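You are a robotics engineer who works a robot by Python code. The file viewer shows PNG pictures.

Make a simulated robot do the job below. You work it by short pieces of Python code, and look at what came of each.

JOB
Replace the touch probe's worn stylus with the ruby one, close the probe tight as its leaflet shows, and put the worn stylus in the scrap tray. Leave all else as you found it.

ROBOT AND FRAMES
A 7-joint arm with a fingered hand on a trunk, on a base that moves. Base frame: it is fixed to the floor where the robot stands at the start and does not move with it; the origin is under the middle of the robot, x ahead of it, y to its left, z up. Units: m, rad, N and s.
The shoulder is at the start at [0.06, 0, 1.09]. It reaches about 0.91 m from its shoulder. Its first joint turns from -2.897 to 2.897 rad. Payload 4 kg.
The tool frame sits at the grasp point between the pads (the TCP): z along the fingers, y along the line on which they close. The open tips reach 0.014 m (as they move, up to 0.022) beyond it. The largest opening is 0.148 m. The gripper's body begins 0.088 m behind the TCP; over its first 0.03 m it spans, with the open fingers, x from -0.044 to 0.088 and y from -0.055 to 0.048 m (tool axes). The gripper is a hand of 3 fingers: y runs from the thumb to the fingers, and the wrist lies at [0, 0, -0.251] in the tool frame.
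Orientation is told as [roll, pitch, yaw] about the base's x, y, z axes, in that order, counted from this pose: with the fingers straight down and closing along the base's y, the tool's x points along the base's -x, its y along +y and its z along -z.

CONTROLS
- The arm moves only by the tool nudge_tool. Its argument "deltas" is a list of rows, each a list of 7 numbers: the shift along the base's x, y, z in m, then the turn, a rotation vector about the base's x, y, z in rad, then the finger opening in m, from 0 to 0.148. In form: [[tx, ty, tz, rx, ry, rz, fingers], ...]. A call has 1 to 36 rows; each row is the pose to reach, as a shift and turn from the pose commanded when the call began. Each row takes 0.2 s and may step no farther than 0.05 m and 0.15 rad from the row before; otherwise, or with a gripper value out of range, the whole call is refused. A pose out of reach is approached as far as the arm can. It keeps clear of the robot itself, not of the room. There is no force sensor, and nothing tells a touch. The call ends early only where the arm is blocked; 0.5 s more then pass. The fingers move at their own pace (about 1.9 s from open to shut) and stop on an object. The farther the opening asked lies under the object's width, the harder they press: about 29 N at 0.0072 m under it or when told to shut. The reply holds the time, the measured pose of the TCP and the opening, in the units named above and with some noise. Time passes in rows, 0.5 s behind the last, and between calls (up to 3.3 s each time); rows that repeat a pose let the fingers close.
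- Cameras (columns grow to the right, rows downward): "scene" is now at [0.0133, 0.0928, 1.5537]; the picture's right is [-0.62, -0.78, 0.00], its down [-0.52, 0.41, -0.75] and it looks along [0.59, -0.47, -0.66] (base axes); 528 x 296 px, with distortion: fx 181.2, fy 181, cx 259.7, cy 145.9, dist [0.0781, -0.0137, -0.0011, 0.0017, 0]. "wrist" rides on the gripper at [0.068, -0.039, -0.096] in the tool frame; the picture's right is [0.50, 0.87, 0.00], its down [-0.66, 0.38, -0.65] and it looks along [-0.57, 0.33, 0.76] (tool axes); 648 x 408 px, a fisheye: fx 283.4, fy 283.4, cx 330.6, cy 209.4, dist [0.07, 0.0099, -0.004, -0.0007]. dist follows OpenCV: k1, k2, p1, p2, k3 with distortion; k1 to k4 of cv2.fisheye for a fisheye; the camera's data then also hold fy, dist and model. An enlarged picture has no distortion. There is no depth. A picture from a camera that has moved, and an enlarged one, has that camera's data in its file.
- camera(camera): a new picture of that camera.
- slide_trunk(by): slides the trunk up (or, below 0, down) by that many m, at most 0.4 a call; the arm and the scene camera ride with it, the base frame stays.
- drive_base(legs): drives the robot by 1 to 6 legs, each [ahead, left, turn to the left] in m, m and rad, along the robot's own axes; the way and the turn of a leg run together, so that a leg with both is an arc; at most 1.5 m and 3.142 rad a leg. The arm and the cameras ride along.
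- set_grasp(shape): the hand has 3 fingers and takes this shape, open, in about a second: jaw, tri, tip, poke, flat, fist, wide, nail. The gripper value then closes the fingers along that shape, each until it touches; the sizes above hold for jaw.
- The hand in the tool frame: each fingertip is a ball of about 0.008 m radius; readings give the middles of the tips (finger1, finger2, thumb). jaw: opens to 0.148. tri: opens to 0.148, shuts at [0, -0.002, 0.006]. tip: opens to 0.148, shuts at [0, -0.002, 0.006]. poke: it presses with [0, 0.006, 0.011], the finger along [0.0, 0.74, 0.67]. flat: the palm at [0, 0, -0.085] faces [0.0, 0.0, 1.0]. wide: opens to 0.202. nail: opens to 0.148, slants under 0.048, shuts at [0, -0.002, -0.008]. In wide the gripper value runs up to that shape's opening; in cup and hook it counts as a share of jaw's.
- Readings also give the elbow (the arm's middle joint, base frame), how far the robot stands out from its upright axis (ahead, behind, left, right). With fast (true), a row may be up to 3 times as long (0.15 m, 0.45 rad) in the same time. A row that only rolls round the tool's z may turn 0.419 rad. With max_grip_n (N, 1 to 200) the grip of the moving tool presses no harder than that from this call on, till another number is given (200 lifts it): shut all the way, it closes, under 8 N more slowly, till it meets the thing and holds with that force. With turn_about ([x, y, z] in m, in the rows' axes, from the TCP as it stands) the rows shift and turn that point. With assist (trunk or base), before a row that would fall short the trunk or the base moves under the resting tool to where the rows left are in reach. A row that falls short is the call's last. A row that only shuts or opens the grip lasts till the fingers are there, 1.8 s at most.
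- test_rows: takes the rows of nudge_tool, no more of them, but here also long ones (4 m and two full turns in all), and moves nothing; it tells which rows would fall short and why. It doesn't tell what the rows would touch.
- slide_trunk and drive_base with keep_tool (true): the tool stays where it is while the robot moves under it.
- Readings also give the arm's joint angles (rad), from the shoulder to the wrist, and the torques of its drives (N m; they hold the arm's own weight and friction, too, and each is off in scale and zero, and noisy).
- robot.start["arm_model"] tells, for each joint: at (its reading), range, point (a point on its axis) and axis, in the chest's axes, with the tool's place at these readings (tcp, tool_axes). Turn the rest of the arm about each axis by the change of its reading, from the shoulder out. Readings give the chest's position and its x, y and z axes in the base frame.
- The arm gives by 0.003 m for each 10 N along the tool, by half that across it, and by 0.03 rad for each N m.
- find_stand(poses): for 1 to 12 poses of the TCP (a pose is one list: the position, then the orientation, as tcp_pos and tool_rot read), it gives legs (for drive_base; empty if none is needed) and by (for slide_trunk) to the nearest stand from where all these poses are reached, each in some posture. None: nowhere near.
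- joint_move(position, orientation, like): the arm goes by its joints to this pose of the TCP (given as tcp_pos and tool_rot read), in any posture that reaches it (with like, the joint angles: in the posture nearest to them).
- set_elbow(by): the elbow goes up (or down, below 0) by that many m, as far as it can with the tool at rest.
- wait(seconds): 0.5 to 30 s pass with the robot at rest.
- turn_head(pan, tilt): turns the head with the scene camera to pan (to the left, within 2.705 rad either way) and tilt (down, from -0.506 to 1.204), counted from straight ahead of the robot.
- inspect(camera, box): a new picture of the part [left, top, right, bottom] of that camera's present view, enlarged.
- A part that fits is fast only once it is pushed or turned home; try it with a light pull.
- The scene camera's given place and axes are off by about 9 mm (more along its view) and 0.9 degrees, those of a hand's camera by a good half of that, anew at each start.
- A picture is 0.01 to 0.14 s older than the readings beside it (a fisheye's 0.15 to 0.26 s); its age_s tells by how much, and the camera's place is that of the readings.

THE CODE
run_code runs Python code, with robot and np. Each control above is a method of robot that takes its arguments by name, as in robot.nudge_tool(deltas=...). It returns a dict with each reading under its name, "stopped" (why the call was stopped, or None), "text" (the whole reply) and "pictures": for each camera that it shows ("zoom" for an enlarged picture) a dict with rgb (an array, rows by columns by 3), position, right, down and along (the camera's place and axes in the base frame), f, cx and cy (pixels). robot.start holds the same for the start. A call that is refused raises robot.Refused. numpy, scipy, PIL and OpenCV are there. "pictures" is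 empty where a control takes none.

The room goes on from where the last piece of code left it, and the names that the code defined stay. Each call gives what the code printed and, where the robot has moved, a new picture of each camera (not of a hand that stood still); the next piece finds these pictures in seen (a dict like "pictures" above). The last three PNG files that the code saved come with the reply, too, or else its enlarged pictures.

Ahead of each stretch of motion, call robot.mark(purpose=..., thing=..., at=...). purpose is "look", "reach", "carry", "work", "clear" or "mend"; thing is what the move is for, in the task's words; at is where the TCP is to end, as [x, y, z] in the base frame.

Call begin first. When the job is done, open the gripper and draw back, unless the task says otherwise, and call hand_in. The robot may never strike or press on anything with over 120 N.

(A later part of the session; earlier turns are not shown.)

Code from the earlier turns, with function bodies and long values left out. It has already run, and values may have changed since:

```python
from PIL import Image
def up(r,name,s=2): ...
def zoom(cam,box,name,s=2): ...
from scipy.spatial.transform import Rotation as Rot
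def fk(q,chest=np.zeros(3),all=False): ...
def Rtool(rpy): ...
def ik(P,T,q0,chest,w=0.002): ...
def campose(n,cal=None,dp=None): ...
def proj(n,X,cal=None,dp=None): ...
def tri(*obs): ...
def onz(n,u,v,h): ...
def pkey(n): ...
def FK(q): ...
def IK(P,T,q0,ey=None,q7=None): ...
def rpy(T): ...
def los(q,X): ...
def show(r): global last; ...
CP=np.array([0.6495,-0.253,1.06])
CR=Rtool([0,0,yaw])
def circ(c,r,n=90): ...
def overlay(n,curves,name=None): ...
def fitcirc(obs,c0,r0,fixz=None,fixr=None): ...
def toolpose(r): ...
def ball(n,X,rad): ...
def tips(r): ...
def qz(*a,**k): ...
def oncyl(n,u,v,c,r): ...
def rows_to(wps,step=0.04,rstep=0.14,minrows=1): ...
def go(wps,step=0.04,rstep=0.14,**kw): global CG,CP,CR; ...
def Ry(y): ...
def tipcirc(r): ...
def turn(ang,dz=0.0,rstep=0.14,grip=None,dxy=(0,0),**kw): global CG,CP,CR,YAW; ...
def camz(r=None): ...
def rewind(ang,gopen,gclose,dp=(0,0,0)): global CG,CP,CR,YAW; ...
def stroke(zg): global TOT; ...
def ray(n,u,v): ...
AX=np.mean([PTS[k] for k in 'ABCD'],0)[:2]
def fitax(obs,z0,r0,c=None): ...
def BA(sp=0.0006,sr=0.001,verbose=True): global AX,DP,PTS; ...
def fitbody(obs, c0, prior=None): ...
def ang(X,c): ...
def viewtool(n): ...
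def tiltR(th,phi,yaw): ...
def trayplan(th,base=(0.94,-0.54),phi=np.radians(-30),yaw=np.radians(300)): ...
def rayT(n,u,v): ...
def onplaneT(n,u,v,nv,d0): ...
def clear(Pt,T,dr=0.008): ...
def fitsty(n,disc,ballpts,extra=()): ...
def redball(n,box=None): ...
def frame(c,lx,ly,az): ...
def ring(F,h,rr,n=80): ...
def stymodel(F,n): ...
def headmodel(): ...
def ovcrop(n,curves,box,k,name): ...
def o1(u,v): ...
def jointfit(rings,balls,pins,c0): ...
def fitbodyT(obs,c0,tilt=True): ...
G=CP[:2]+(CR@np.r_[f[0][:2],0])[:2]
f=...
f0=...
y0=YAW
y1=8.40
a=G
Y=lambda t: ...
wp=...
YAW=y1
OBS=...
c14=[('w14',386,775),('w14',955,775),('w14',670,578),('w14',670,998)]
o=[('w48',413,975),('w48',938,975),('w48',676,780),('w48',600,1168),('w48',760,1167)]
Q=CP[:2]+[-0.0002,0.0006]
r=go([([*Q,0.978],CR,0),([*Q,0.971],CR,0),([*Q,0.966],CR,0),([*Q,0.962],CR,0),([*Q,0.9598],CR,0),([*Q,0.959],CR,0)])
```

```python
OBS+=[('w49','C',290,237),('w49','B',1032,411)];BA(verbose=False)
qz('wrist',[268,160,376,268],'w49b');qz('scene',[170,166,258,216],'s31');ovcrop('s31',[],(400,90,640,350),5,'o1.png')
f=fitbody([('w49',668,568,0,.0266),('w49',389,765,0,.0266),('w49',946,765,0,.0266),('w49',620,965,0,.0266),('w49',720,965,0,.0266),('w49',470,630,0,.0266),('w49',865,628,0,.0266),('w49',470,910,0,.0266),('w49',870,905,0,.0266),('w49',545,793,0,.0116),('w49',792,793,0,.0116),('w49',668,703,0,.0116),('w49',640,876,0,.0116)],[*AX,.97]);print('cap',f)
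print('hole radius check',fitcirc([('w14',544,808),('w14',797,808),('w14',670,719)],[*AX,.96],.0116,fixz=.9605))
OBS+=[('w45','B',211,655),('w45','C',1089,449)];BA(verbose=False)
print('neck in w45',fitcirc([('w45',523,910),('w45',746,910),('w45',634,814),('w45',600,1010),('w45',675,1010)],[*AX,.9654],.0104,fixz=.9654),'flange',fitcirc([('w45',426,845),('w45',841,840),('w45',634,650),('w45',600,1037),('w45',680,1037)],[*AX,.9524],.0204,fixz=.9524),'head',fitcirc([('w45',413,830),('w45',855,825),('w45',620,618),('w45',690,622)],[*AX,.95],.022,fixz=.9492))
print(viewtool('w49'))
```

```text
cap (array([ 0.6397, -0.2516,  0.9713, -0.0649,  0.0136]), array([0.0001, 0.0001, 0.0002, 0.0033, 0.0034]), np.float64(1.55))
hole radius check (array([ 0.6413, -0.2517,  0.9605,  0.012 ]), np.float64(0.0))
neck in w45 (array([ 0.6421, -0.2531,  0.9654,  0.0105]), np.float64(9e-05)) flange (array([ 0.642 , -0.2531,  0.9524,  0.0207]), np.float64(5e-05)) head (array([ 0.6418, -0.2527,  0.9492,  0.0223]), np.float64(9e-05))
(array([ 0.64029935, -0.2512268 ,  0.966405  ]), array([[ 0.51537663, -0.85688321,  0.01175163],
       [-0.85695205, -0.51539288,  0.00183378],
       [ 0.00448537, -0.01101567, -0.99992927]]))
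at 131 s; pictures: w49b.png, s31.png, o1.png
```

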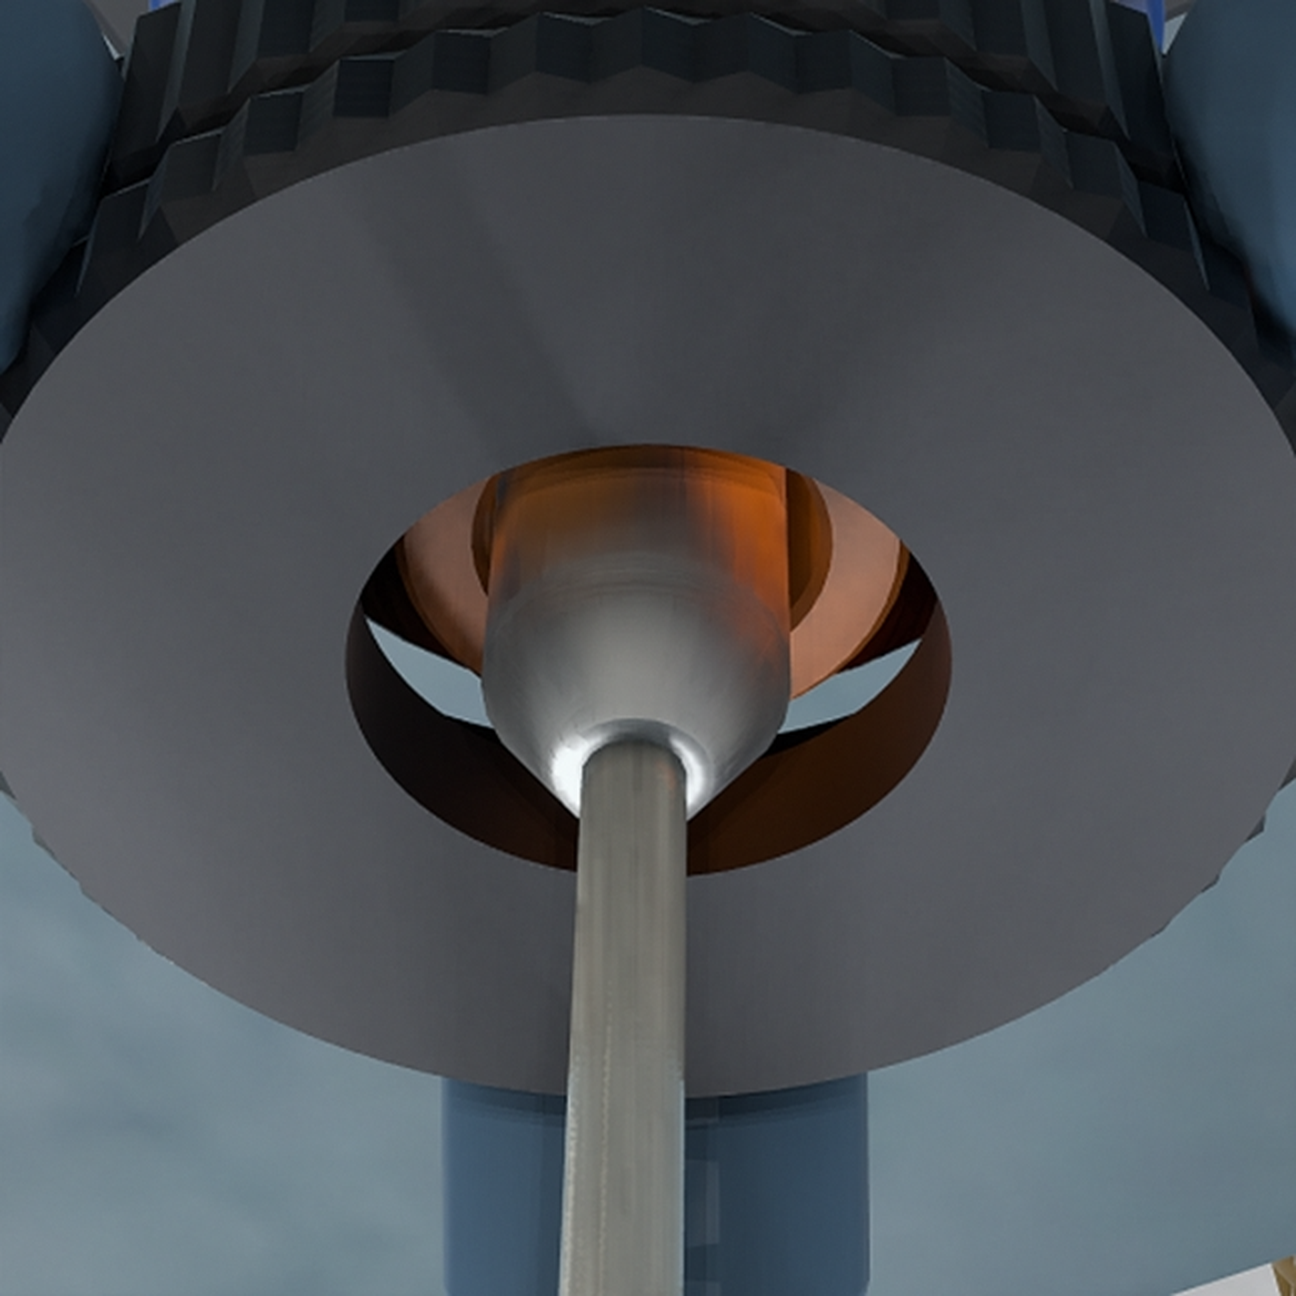

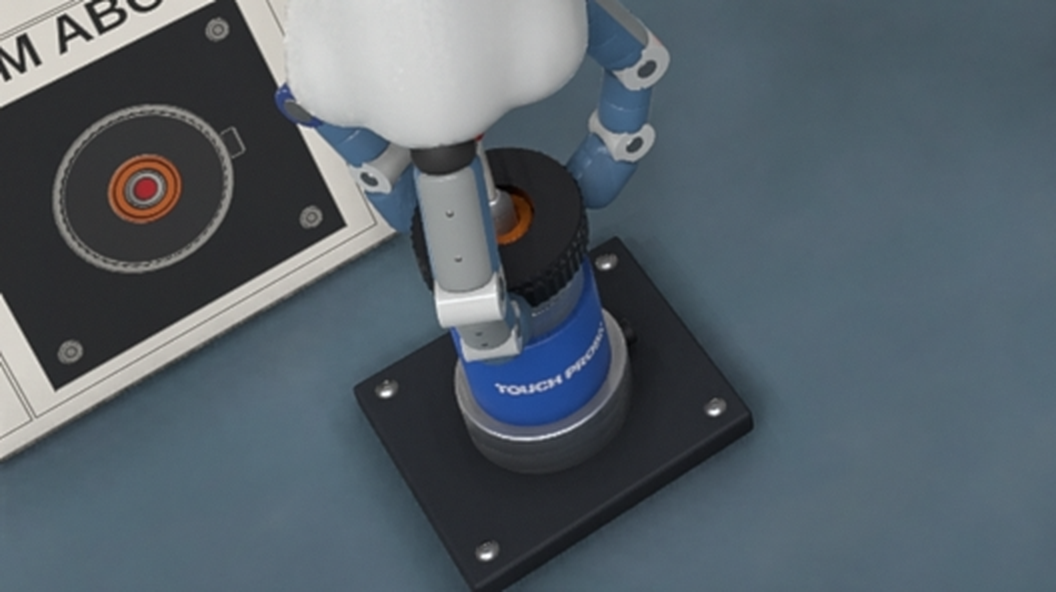

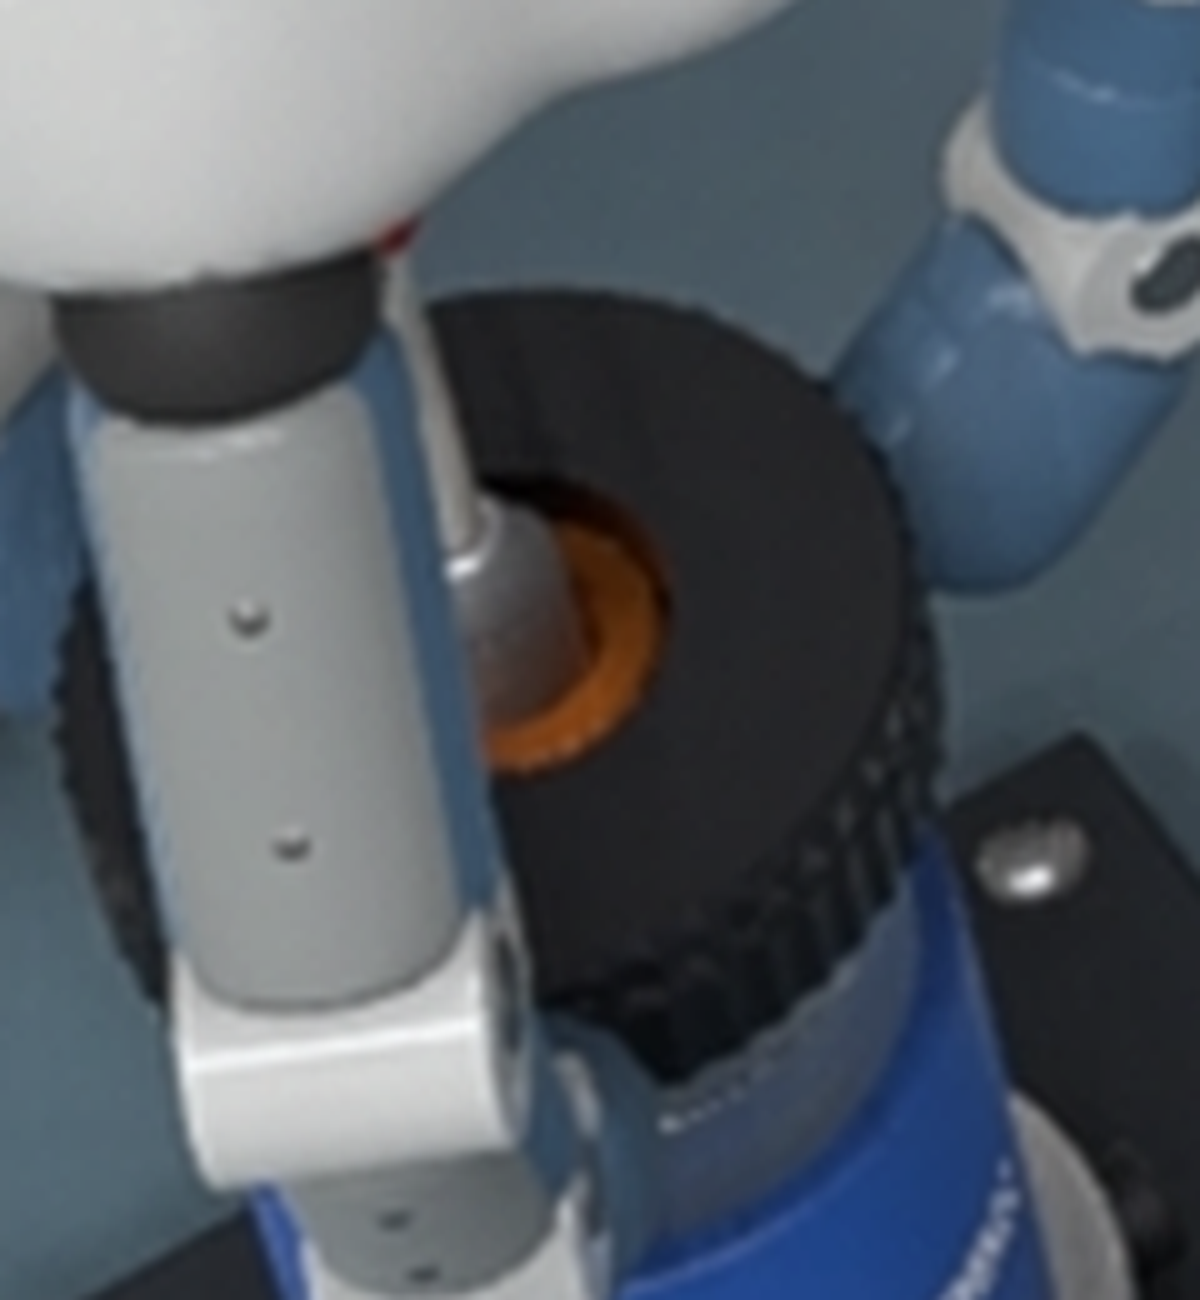

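```python
robot.mark(purpose='mend',thing='touch probe cap',at=[0.6425,-0.252,0.9685])
Q=CP[:2]+[0.0011,-0.0006]
r=go([([*CP[:2],0.965],CR,0),([*CP[:2],0.9685],CR,0),([*Q,0.9685],CR,0),([*Q,0.9685],CR,0)]);print(tipcirc(r))
qz('wrist',[200,70,440,310],'w50');qz('wrist',[268,160,376,268],'w50b');qz('scene',[170,166,258,216],'s32');ovcrop('s32',[],(400,90,640,350),5,'o1.png')
Image.open('w50.png').save('v1.png');Image.open('w50b.png').save('v2.png')
```

```text
{'stopped': None, 'clock': 131.6, 'tcp_pos': [0.6432, -0.2525, 0.9689], 'tool_rot': [0.001, -0.001, 2.119], 'opening': 0.0508, 'fingertips': [[0.0274, 0.0165, 0.0048], [-0.0281, 0.0168, 0.0047], [-0.0006, -0.0317, 0.0045]], 'joint angles': [1.04, 1.307, 1.751, 1.915, -1.262, 1.646, -2.787], 'joint torques': [0.07, -12.87, 7.64, -2.8, -0.02, -0.1, -0.08]}
rows 4 err mm [ 0.8 -0.7  0.4] rot [0.    0.001 0.002]
('centre tool', array([-0.0004,  0.0004]), 'r', 0.0241, 'world', array([ 0.6426, -0.2524,  0.9642]))
at 132 s; pictures: scene, wrist, o1.png, v1.png, v2.png
```

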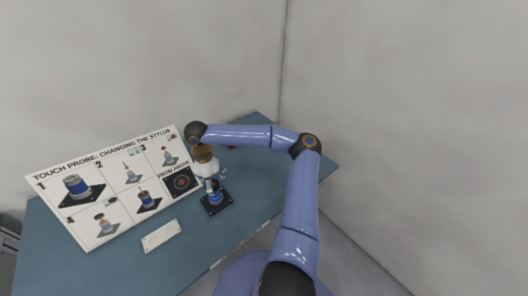

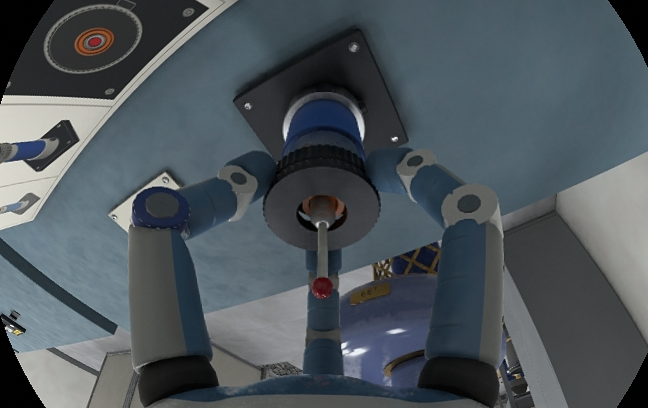

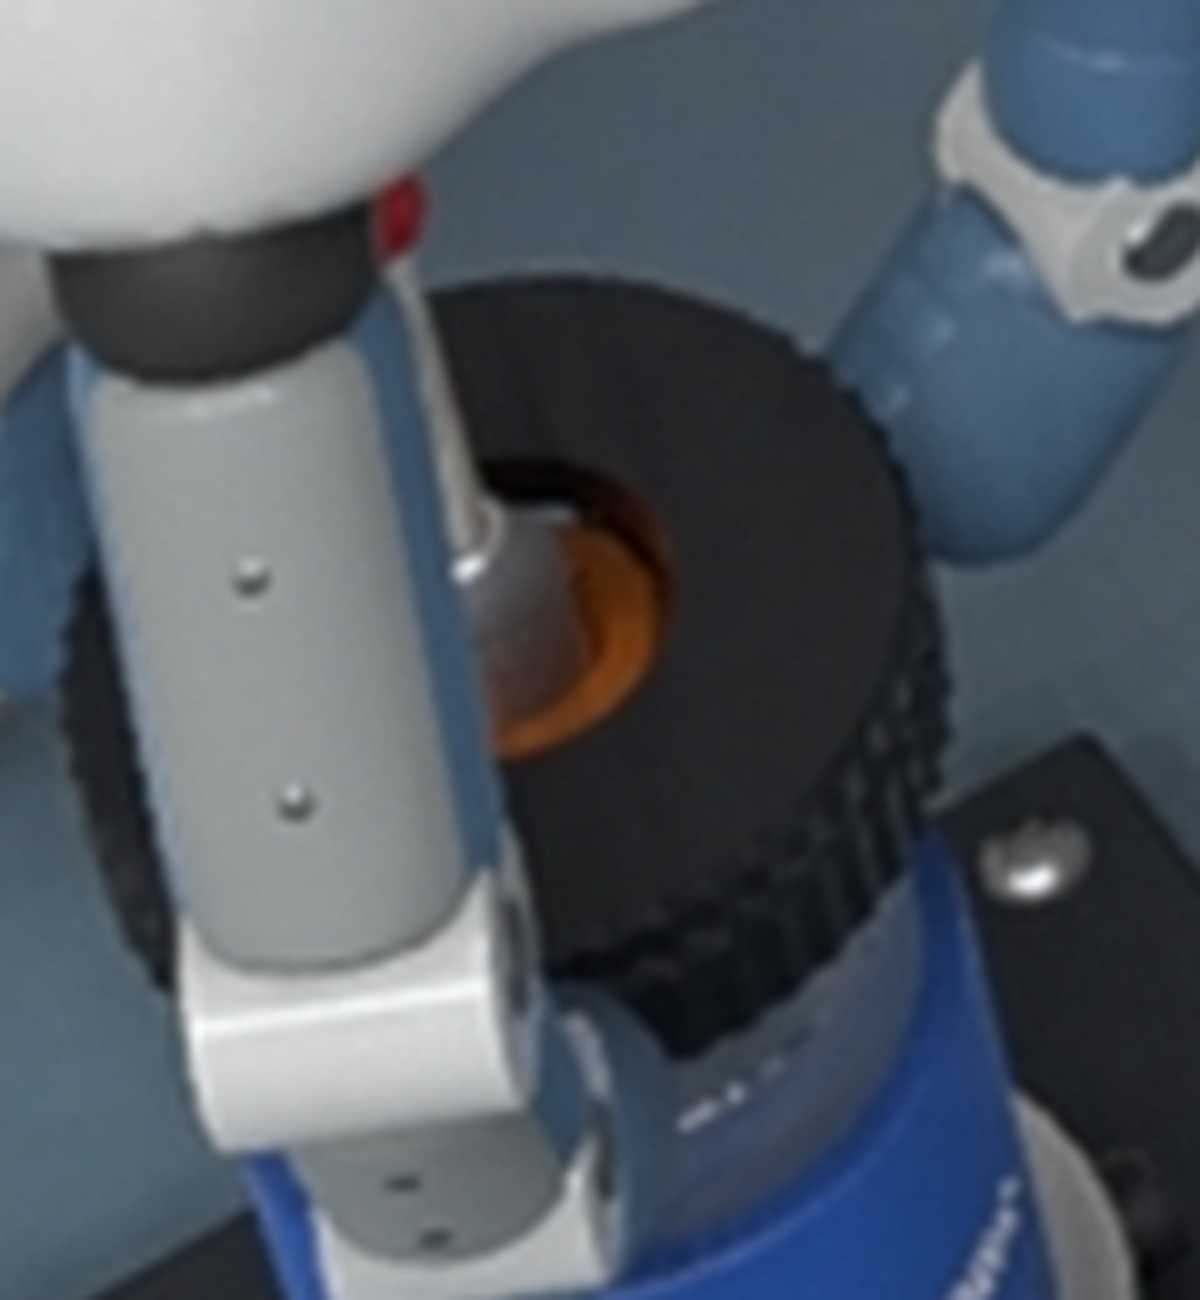

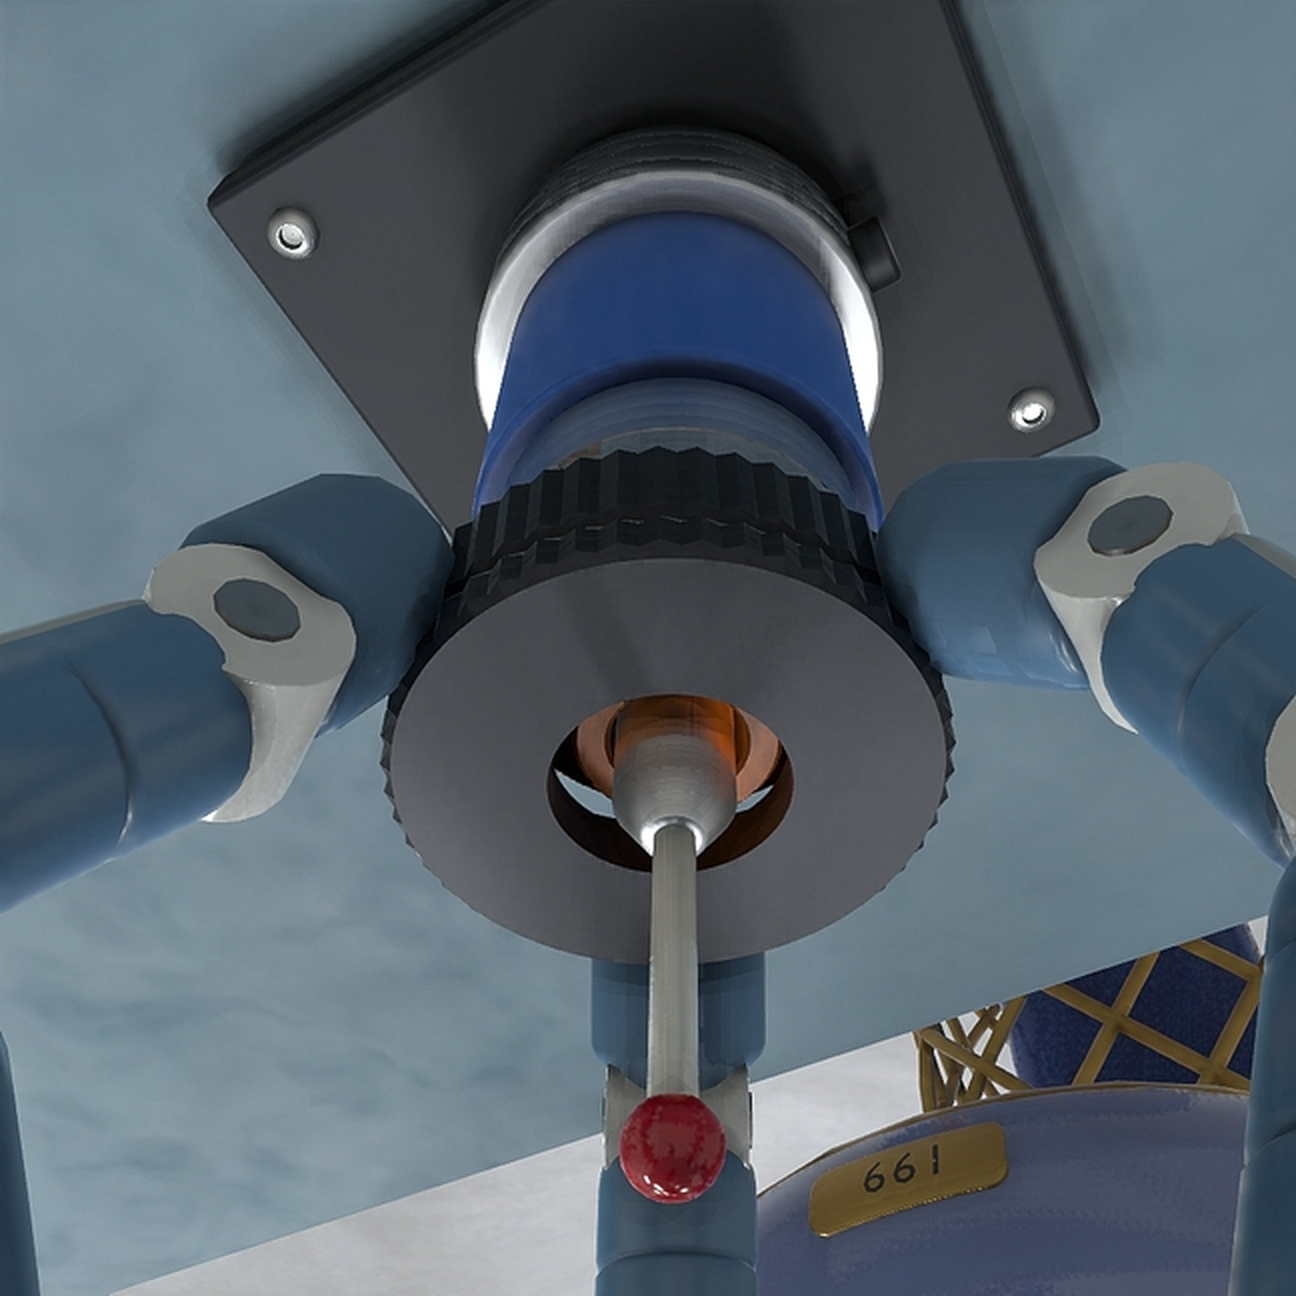

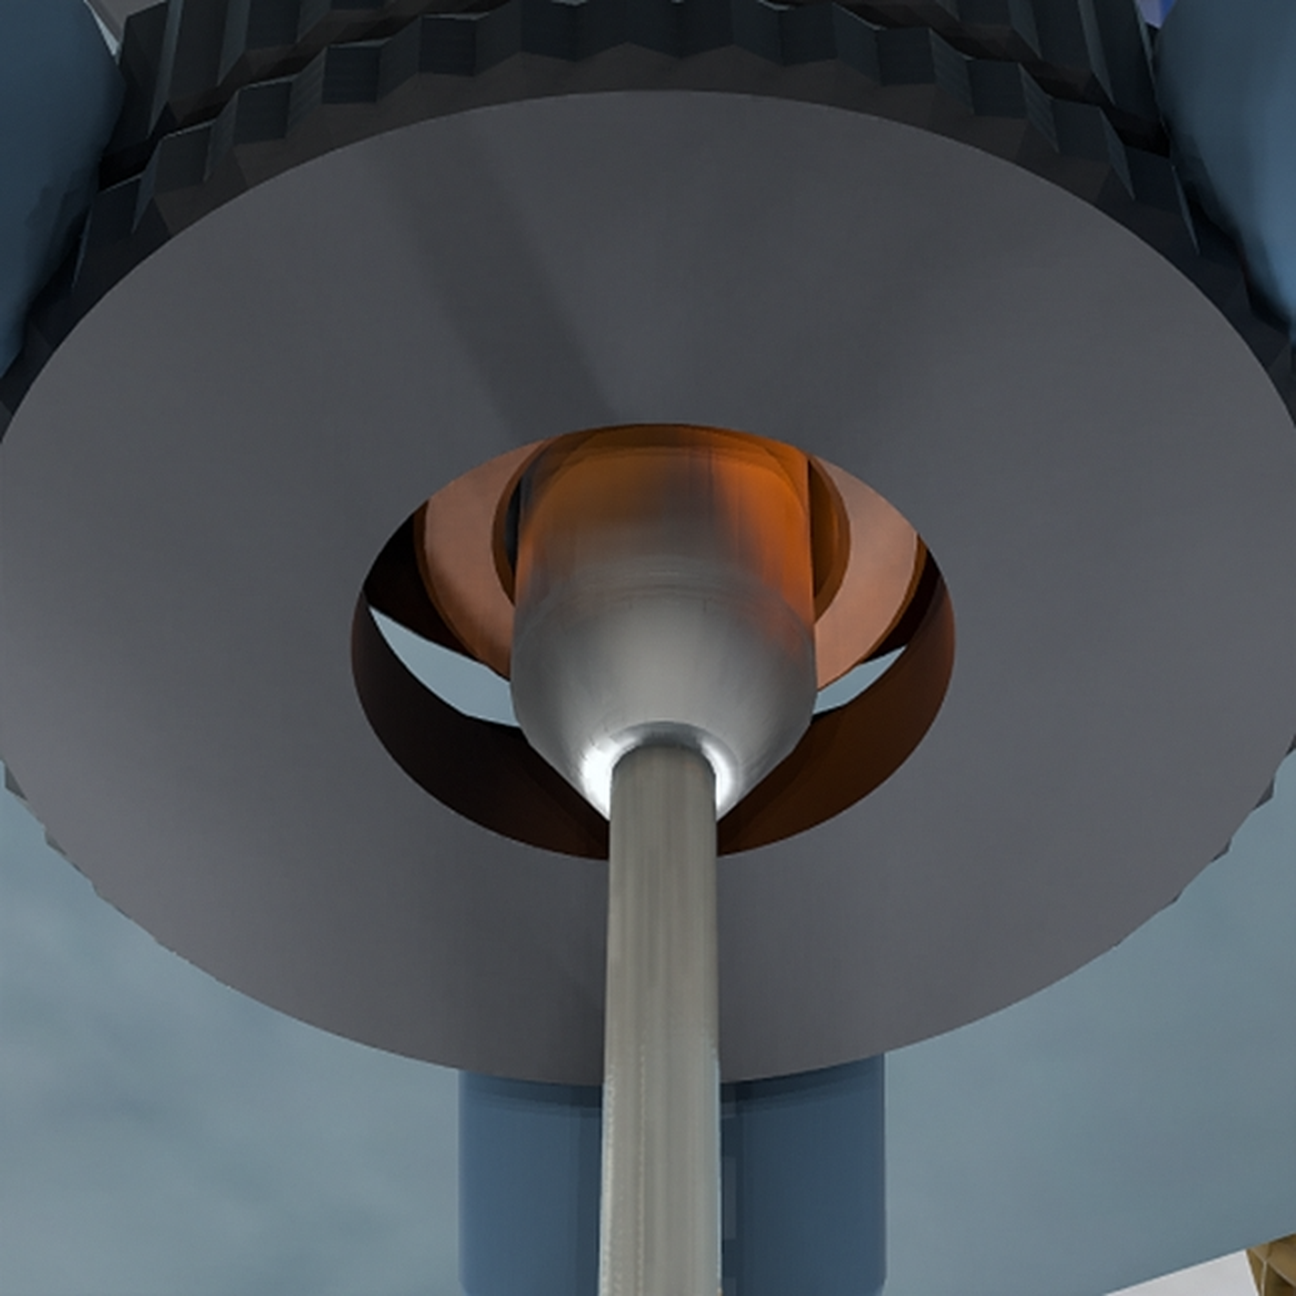

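```python
OBS+=[('w50','C',293,233),('w50','B',1032,410),('s32','D',400+1035/5,90+857/5)];BA(verbose=False)
def o2(u,v):return (u+0.5)/5+400-0.5,(v+0.5)/5+90-0.5
wc=[('w50b',655,90,0,.0266),('w50b',655,1086,0,.0266),('w50b',0,440,0,.0266),('w50b',1296,435,0,.0266),('w50',391,760,0,.0266),('w50',946,760,0,.0266),('w50b',460,1068,0,.0266),('w50b',885,1052,0,.0266),('w50b',351,640,0,.012),('w50b',955,640,0,.012),('w50b',655,423,0,.012),('w50b',608,860,0,.012)]
sc=[('s32',*o2(560,275),0,.0266),('s32',*o2(780,335),0,.0266),('s32',*o2(905,560),0,.0266),('s32',*o2(540,457),0,.012),('s32',*o2(672,590),0,.012),('s32',*o2(520,757),0,.012)]
print('wrist only',fitbody(wc,[*AX,.972]));print('both',fitbody(wc+sc,[*AX,.972]))
print('neck',fitcirc([('w50b',415,540),('w50b',928,540),('w50b',505,678),('w50b',825,685),('s32',*o2(657,610)),('s32',*o2(590,527))],[*AX,.9654],.0104,fixz=.9652))
print('hole depth',oncyl('w50b',520,727,np.array([.6412,-.2522]),.012))
print('probe',fitcirc([('w50',600,441),('w50',680,427),('w50',800,455),('w50',520,480)],[*AX,.94],.022,fixz=.9395,fixr=.022),AX,viewtool('w50')[0],CP)
```

```text
wrist only (array([ 6.416e-01, -2.517e-01,  9.723e-01, -4.080e-02,  3.000e-04]), array([0.0001, 0.0001, 0.0002, 0.0041, 0.0055]), np.float64(0.53))
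both (array([ 0.641 , -0.2517,  0.9718, -0.0445, -0.0073]), array([0.    , 0.    , 0.    , 0.0033, 0.0048]), np.float64(3.06))
neck (array([ 0.6418, -0.2525,  0.9652,  0.0107]), np.float64(0.00024))
hole depth [ 0.6532 -0.2532  0.9883]
probe (array([ 0.6415, -0.2522,  0.9395,  0.022 ]), np.float64(0.00048)) [ 0.64137365 -0.25217101] [ 0.64204235 -0.2511128   0.96821516] [ 0.6424 -0.2518  0.9685]
at 132 s; pictures: none, as the robot has not moved
```

```python
Rl=Rot.from_rotvec([-0.002,0.036,0]).as_matrix()@CR
Q=CP[:2]+[0.0003,-0.0006]
r=go([([*Q,0.9685],Rl,0),([*Q,0.9675],Rl,0),([*Q,0.9655],Rl,0),([*Q,0.9635],Rl,0),([*Q,0.9630],Rl,0)])
if r['tcp_pos'][2]-CP[2]<0.0016:
    robot.mark(purpose='work',thing='touch probe cap',at=[*Q.round(4),0.957])
    r=go([([*Q,0.961],Rl,0),([*Q,0.959],Rl,0),([*Q,0.9582],Rl,0)])
print(tipcirc(r));qz('wrist',[200,70,440,310],'w51')
```

```text
{'stopped': None, 'clock': 132.6, 'tcp_pos': [0.6434, -0.2532, 0.9651], 'tool_rot': [0.032, -0.019, 2.119], 'opening': 0.0508, 'fingertips': [[0.0274, 0.0165, 0.0048], [-0.0268, 0.0166, 0.0055], [-0.0006, -0.0317, 0.0045]], 'joint angles': [1.019, 1.309, 1.731, 1.881, -1.244, 1.662, -2.803], 'joint torques': [-0.4, -13.02, 6.42, -2.01, 0.02, -0.02, -0.05]}
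rows 5 err mm [ 0.7 -0.8  2.1] rot [0.002 0.001 0.002]
('centre tool', array([0.0003, 0.    ]), 'r', 0.0237, 'world', array([ 0.6433, -0.2534,  0.9602]))
at 133 s; pictures: scene, wrist, w51.png
```

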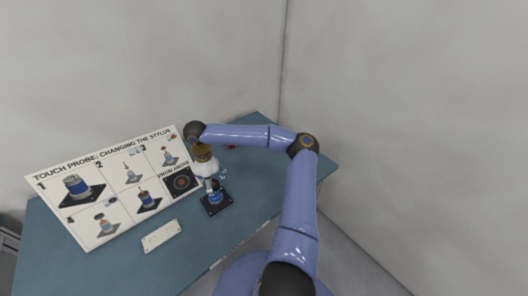

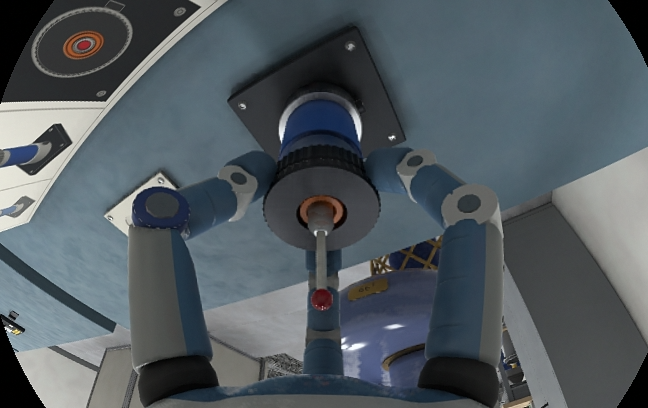

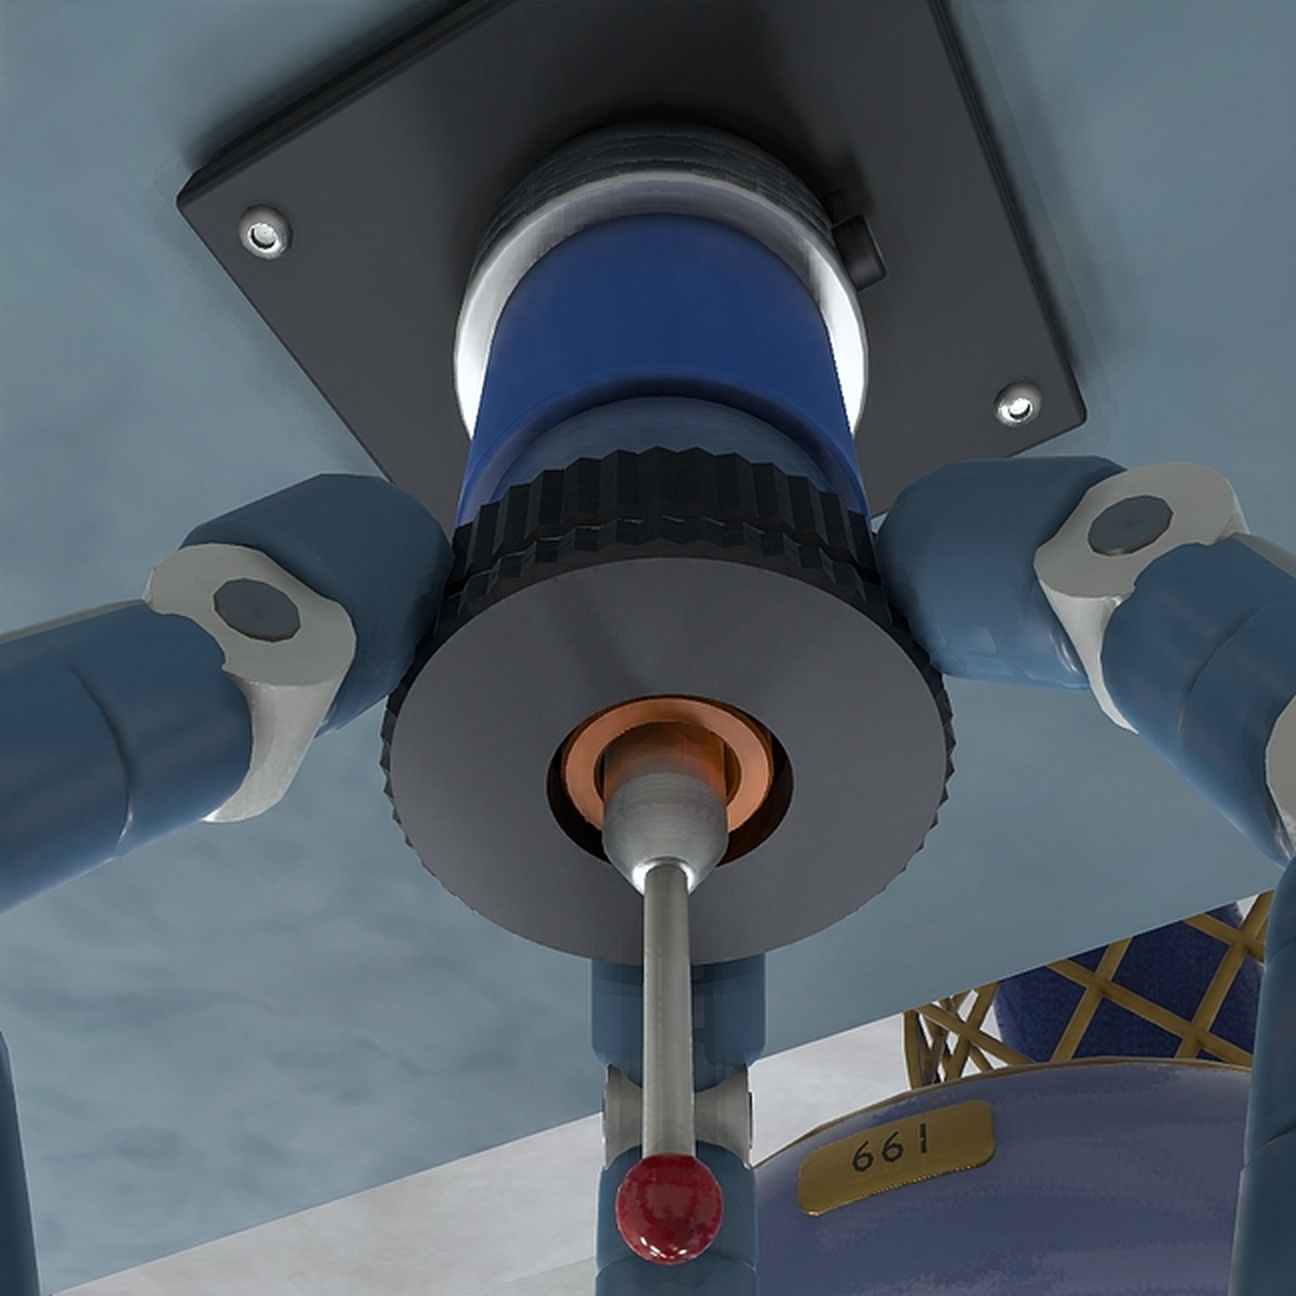

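```python
OBS+=[('w51','C',265,232),('w51','B',1019,404)];BA(verbose=False)
qz('wrist',[268,160,376,268],'w51b');qz('scene',[170,166,258,216],'s33');ovcrop('s33',[],(400,90,640,350),5,'o1.png')
wc=[('w51',668,558,0,.0266),('w51',391,760,0,.0266),('w51',946,760,0,.0266),('w51',600,957,0,.0266),('w51',760,952,0,.0266),('w51',547,783,0,.012),('w51',793,783,0,.012),('w51',668,695,0,.012)]
print(fitbody(wc,[*AX,.968]));print(viewtool('w51')[0],CP,AX)
print('neck',fitcirc([('w51',562,772),('w51',775,772),('w51',668,697),('w51',602,827),('w51',730,832)],[*AX,.9654],.0104,fixz=.9652))
```

```text
(array([ 0.6426, -0.2531,  0.9693, -0.0035,  0.0127]), array([0.0002, 0.0001, 0.0002, 0.0046, 0.0067]), np.float64(0.87))
[ 0.64295381 -0.25252769  0.96525969] [ 0.6427 -0.2524  0.963 ] [ 0.64138296 -0.25211651]
neck (array([ 0.641 , -0.2521,  0.9652,  0.0103]), np.float64(0.00023))
at 133 s; pictures: w51b.png, s33.png, o1.png
```

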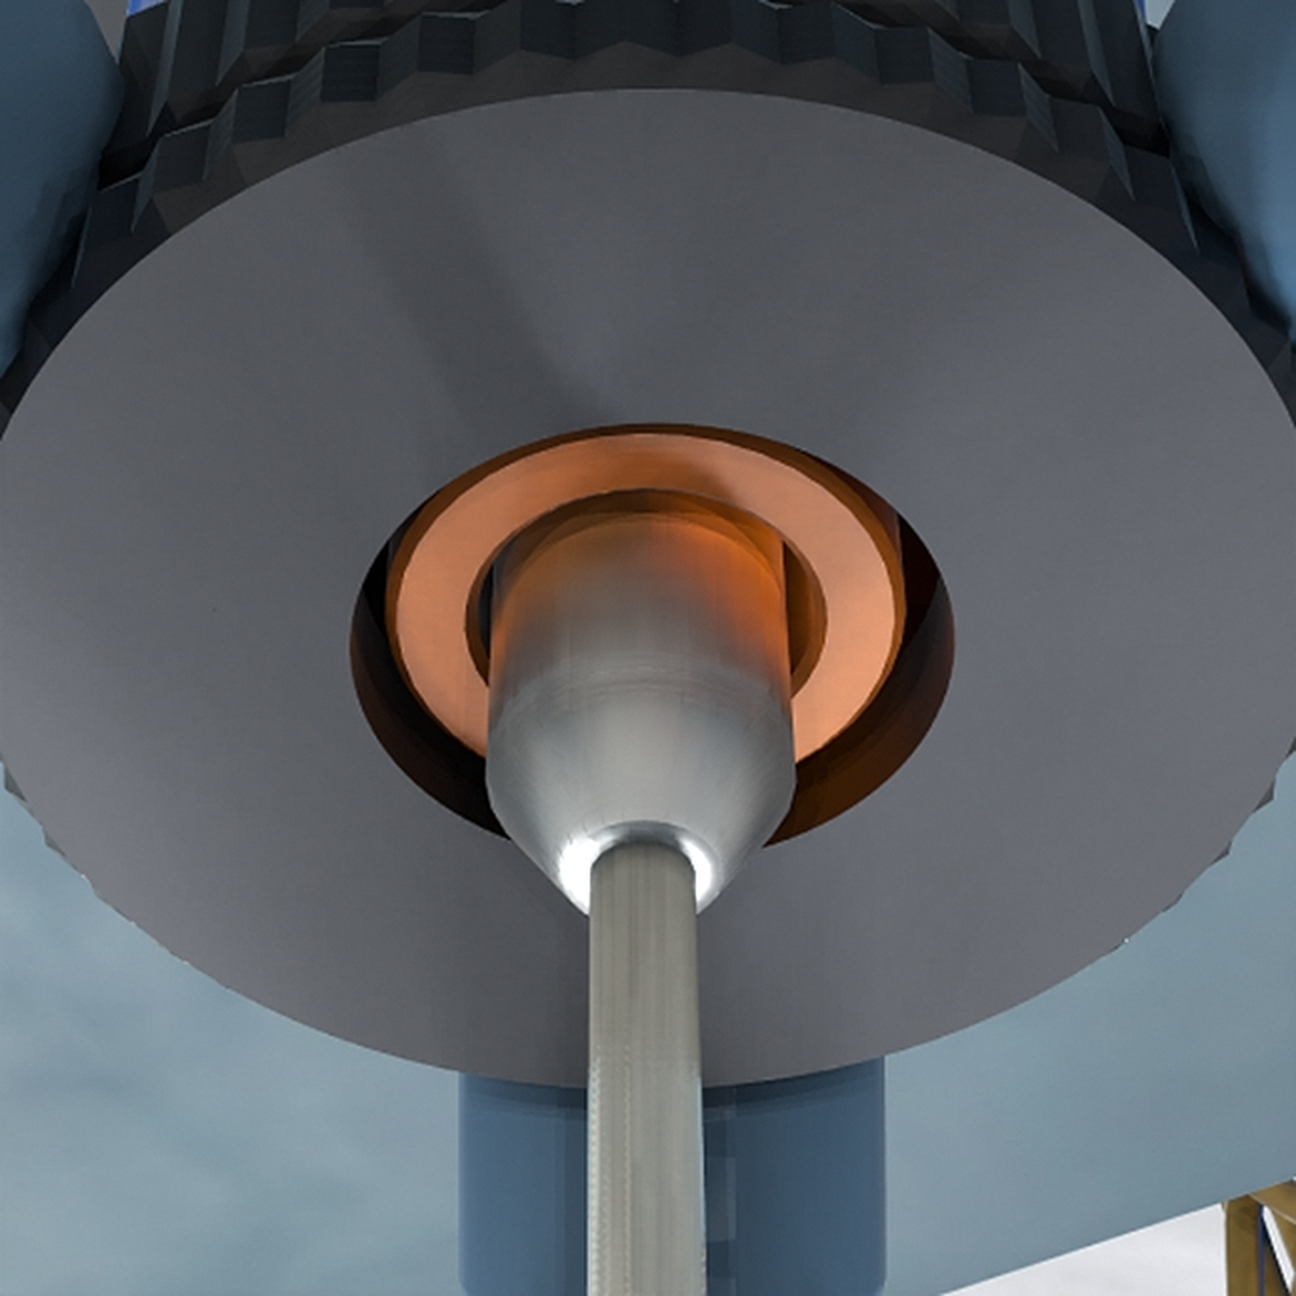

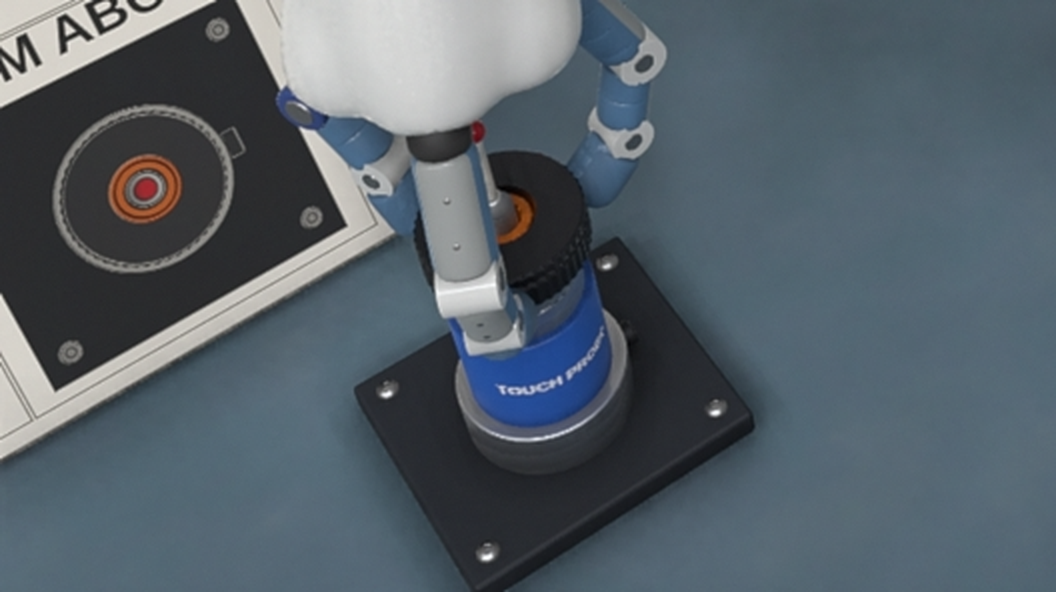

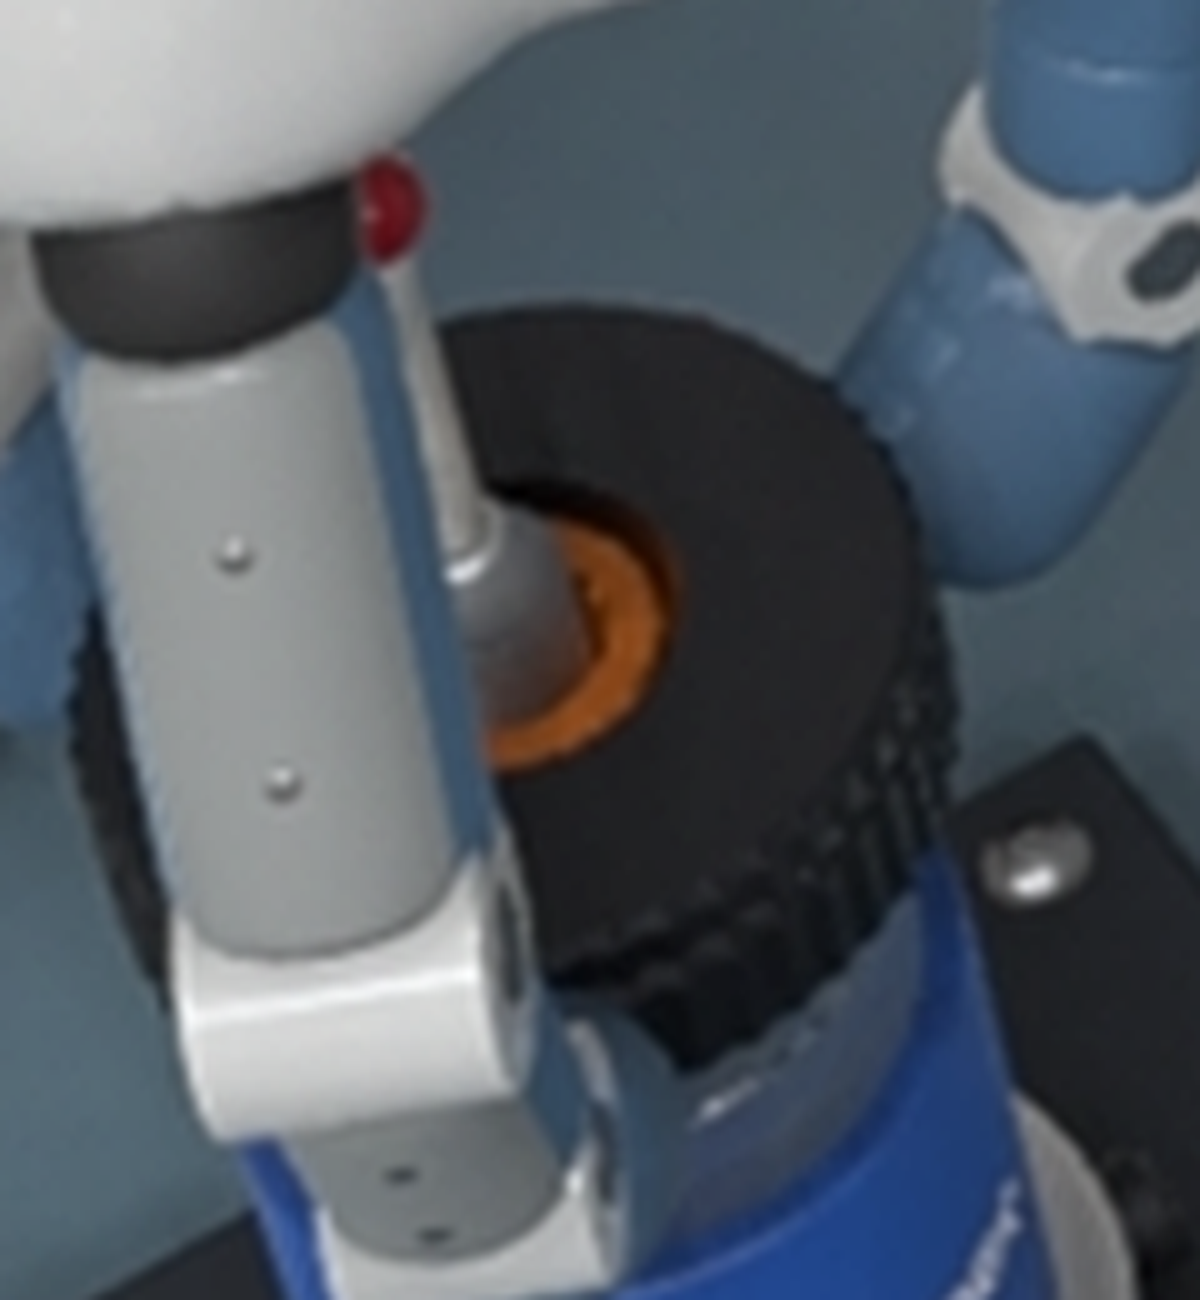

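```python
Q=CP[:2]+[-0.0010,0.0008]
r=go([([*Q,0.9642],Rl,0),([*Q,0.9635],Rl,0),([*Q,0.962],Rl,0),([*Q,0.9615],Rl,0)])
if r['tcp_pos'][2]-CP[2]<0.0016:
    robot.mark(purpose='work',thing='touch probe cap',at=[*Q.round(4),0.957])
    r=go([([*Q,0.9595],Rl,0),([*Q,0.958],Rl,0),([*Q,0.9577],Rl,0)])
print(tipcirc(r));qz('wrist',[200,70,440,310],'w52')
```

```text
{'stopped': None, 'clock': 133.6, 'tcp_pos': [0.6425, -0.253, 0.9622], 'tool_rot': [0.03, -0.017, 2.12], 'opening': 0.0506, 'fingertips': [[0.0263, 0.0168, 0.0049], [-0.0279, 0.0159, 0.0058], [-0.0006, -0.0317, 0.0045]], 'joint angles': [1.021, 1.311, 1.726, 1.887, -1.248, 1.656, -2.8], 'joint torques': [-0.18, -13.09, 7.75, -2.09, -0.06, -0.11, -0.01]}
rows 4 err mm [ 0.8 -1.4  0.7] rot [ 0.001 -0.002  0.003]
{'stopped': None, 'clock': 134.3, 'tcp_pos': [0.6427, -0.2522, 0.9595], 'tool_rot': [0.033, -0.017, 2.119], 'opening': 0.0506, 'fingertips': [[0.0263, 0.0168, 0.0049], [-0.0279, 0.0159, 0.0058], [-0.0006, -0.0317, 0.0045]], 'joint angles': [1.021, 1.312, 1.723, 1.89, -1.251, 1.653, -2.8], 'joint torques': [0.27, -11.7, 5.34, -1.67, -0.17, -0.1, -0.03]}
rows 3 err mm [ 1.  -0.6  1.8] rot [-0.001  0.001  0.002]
('centre tool', array([-0.0005, -0.    ]), 'r', 0.0237, 'world', array([ 0.6423, -0.2517,  0.9544]))
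at 134 s; pictures: scene, wrist, w52.png
```

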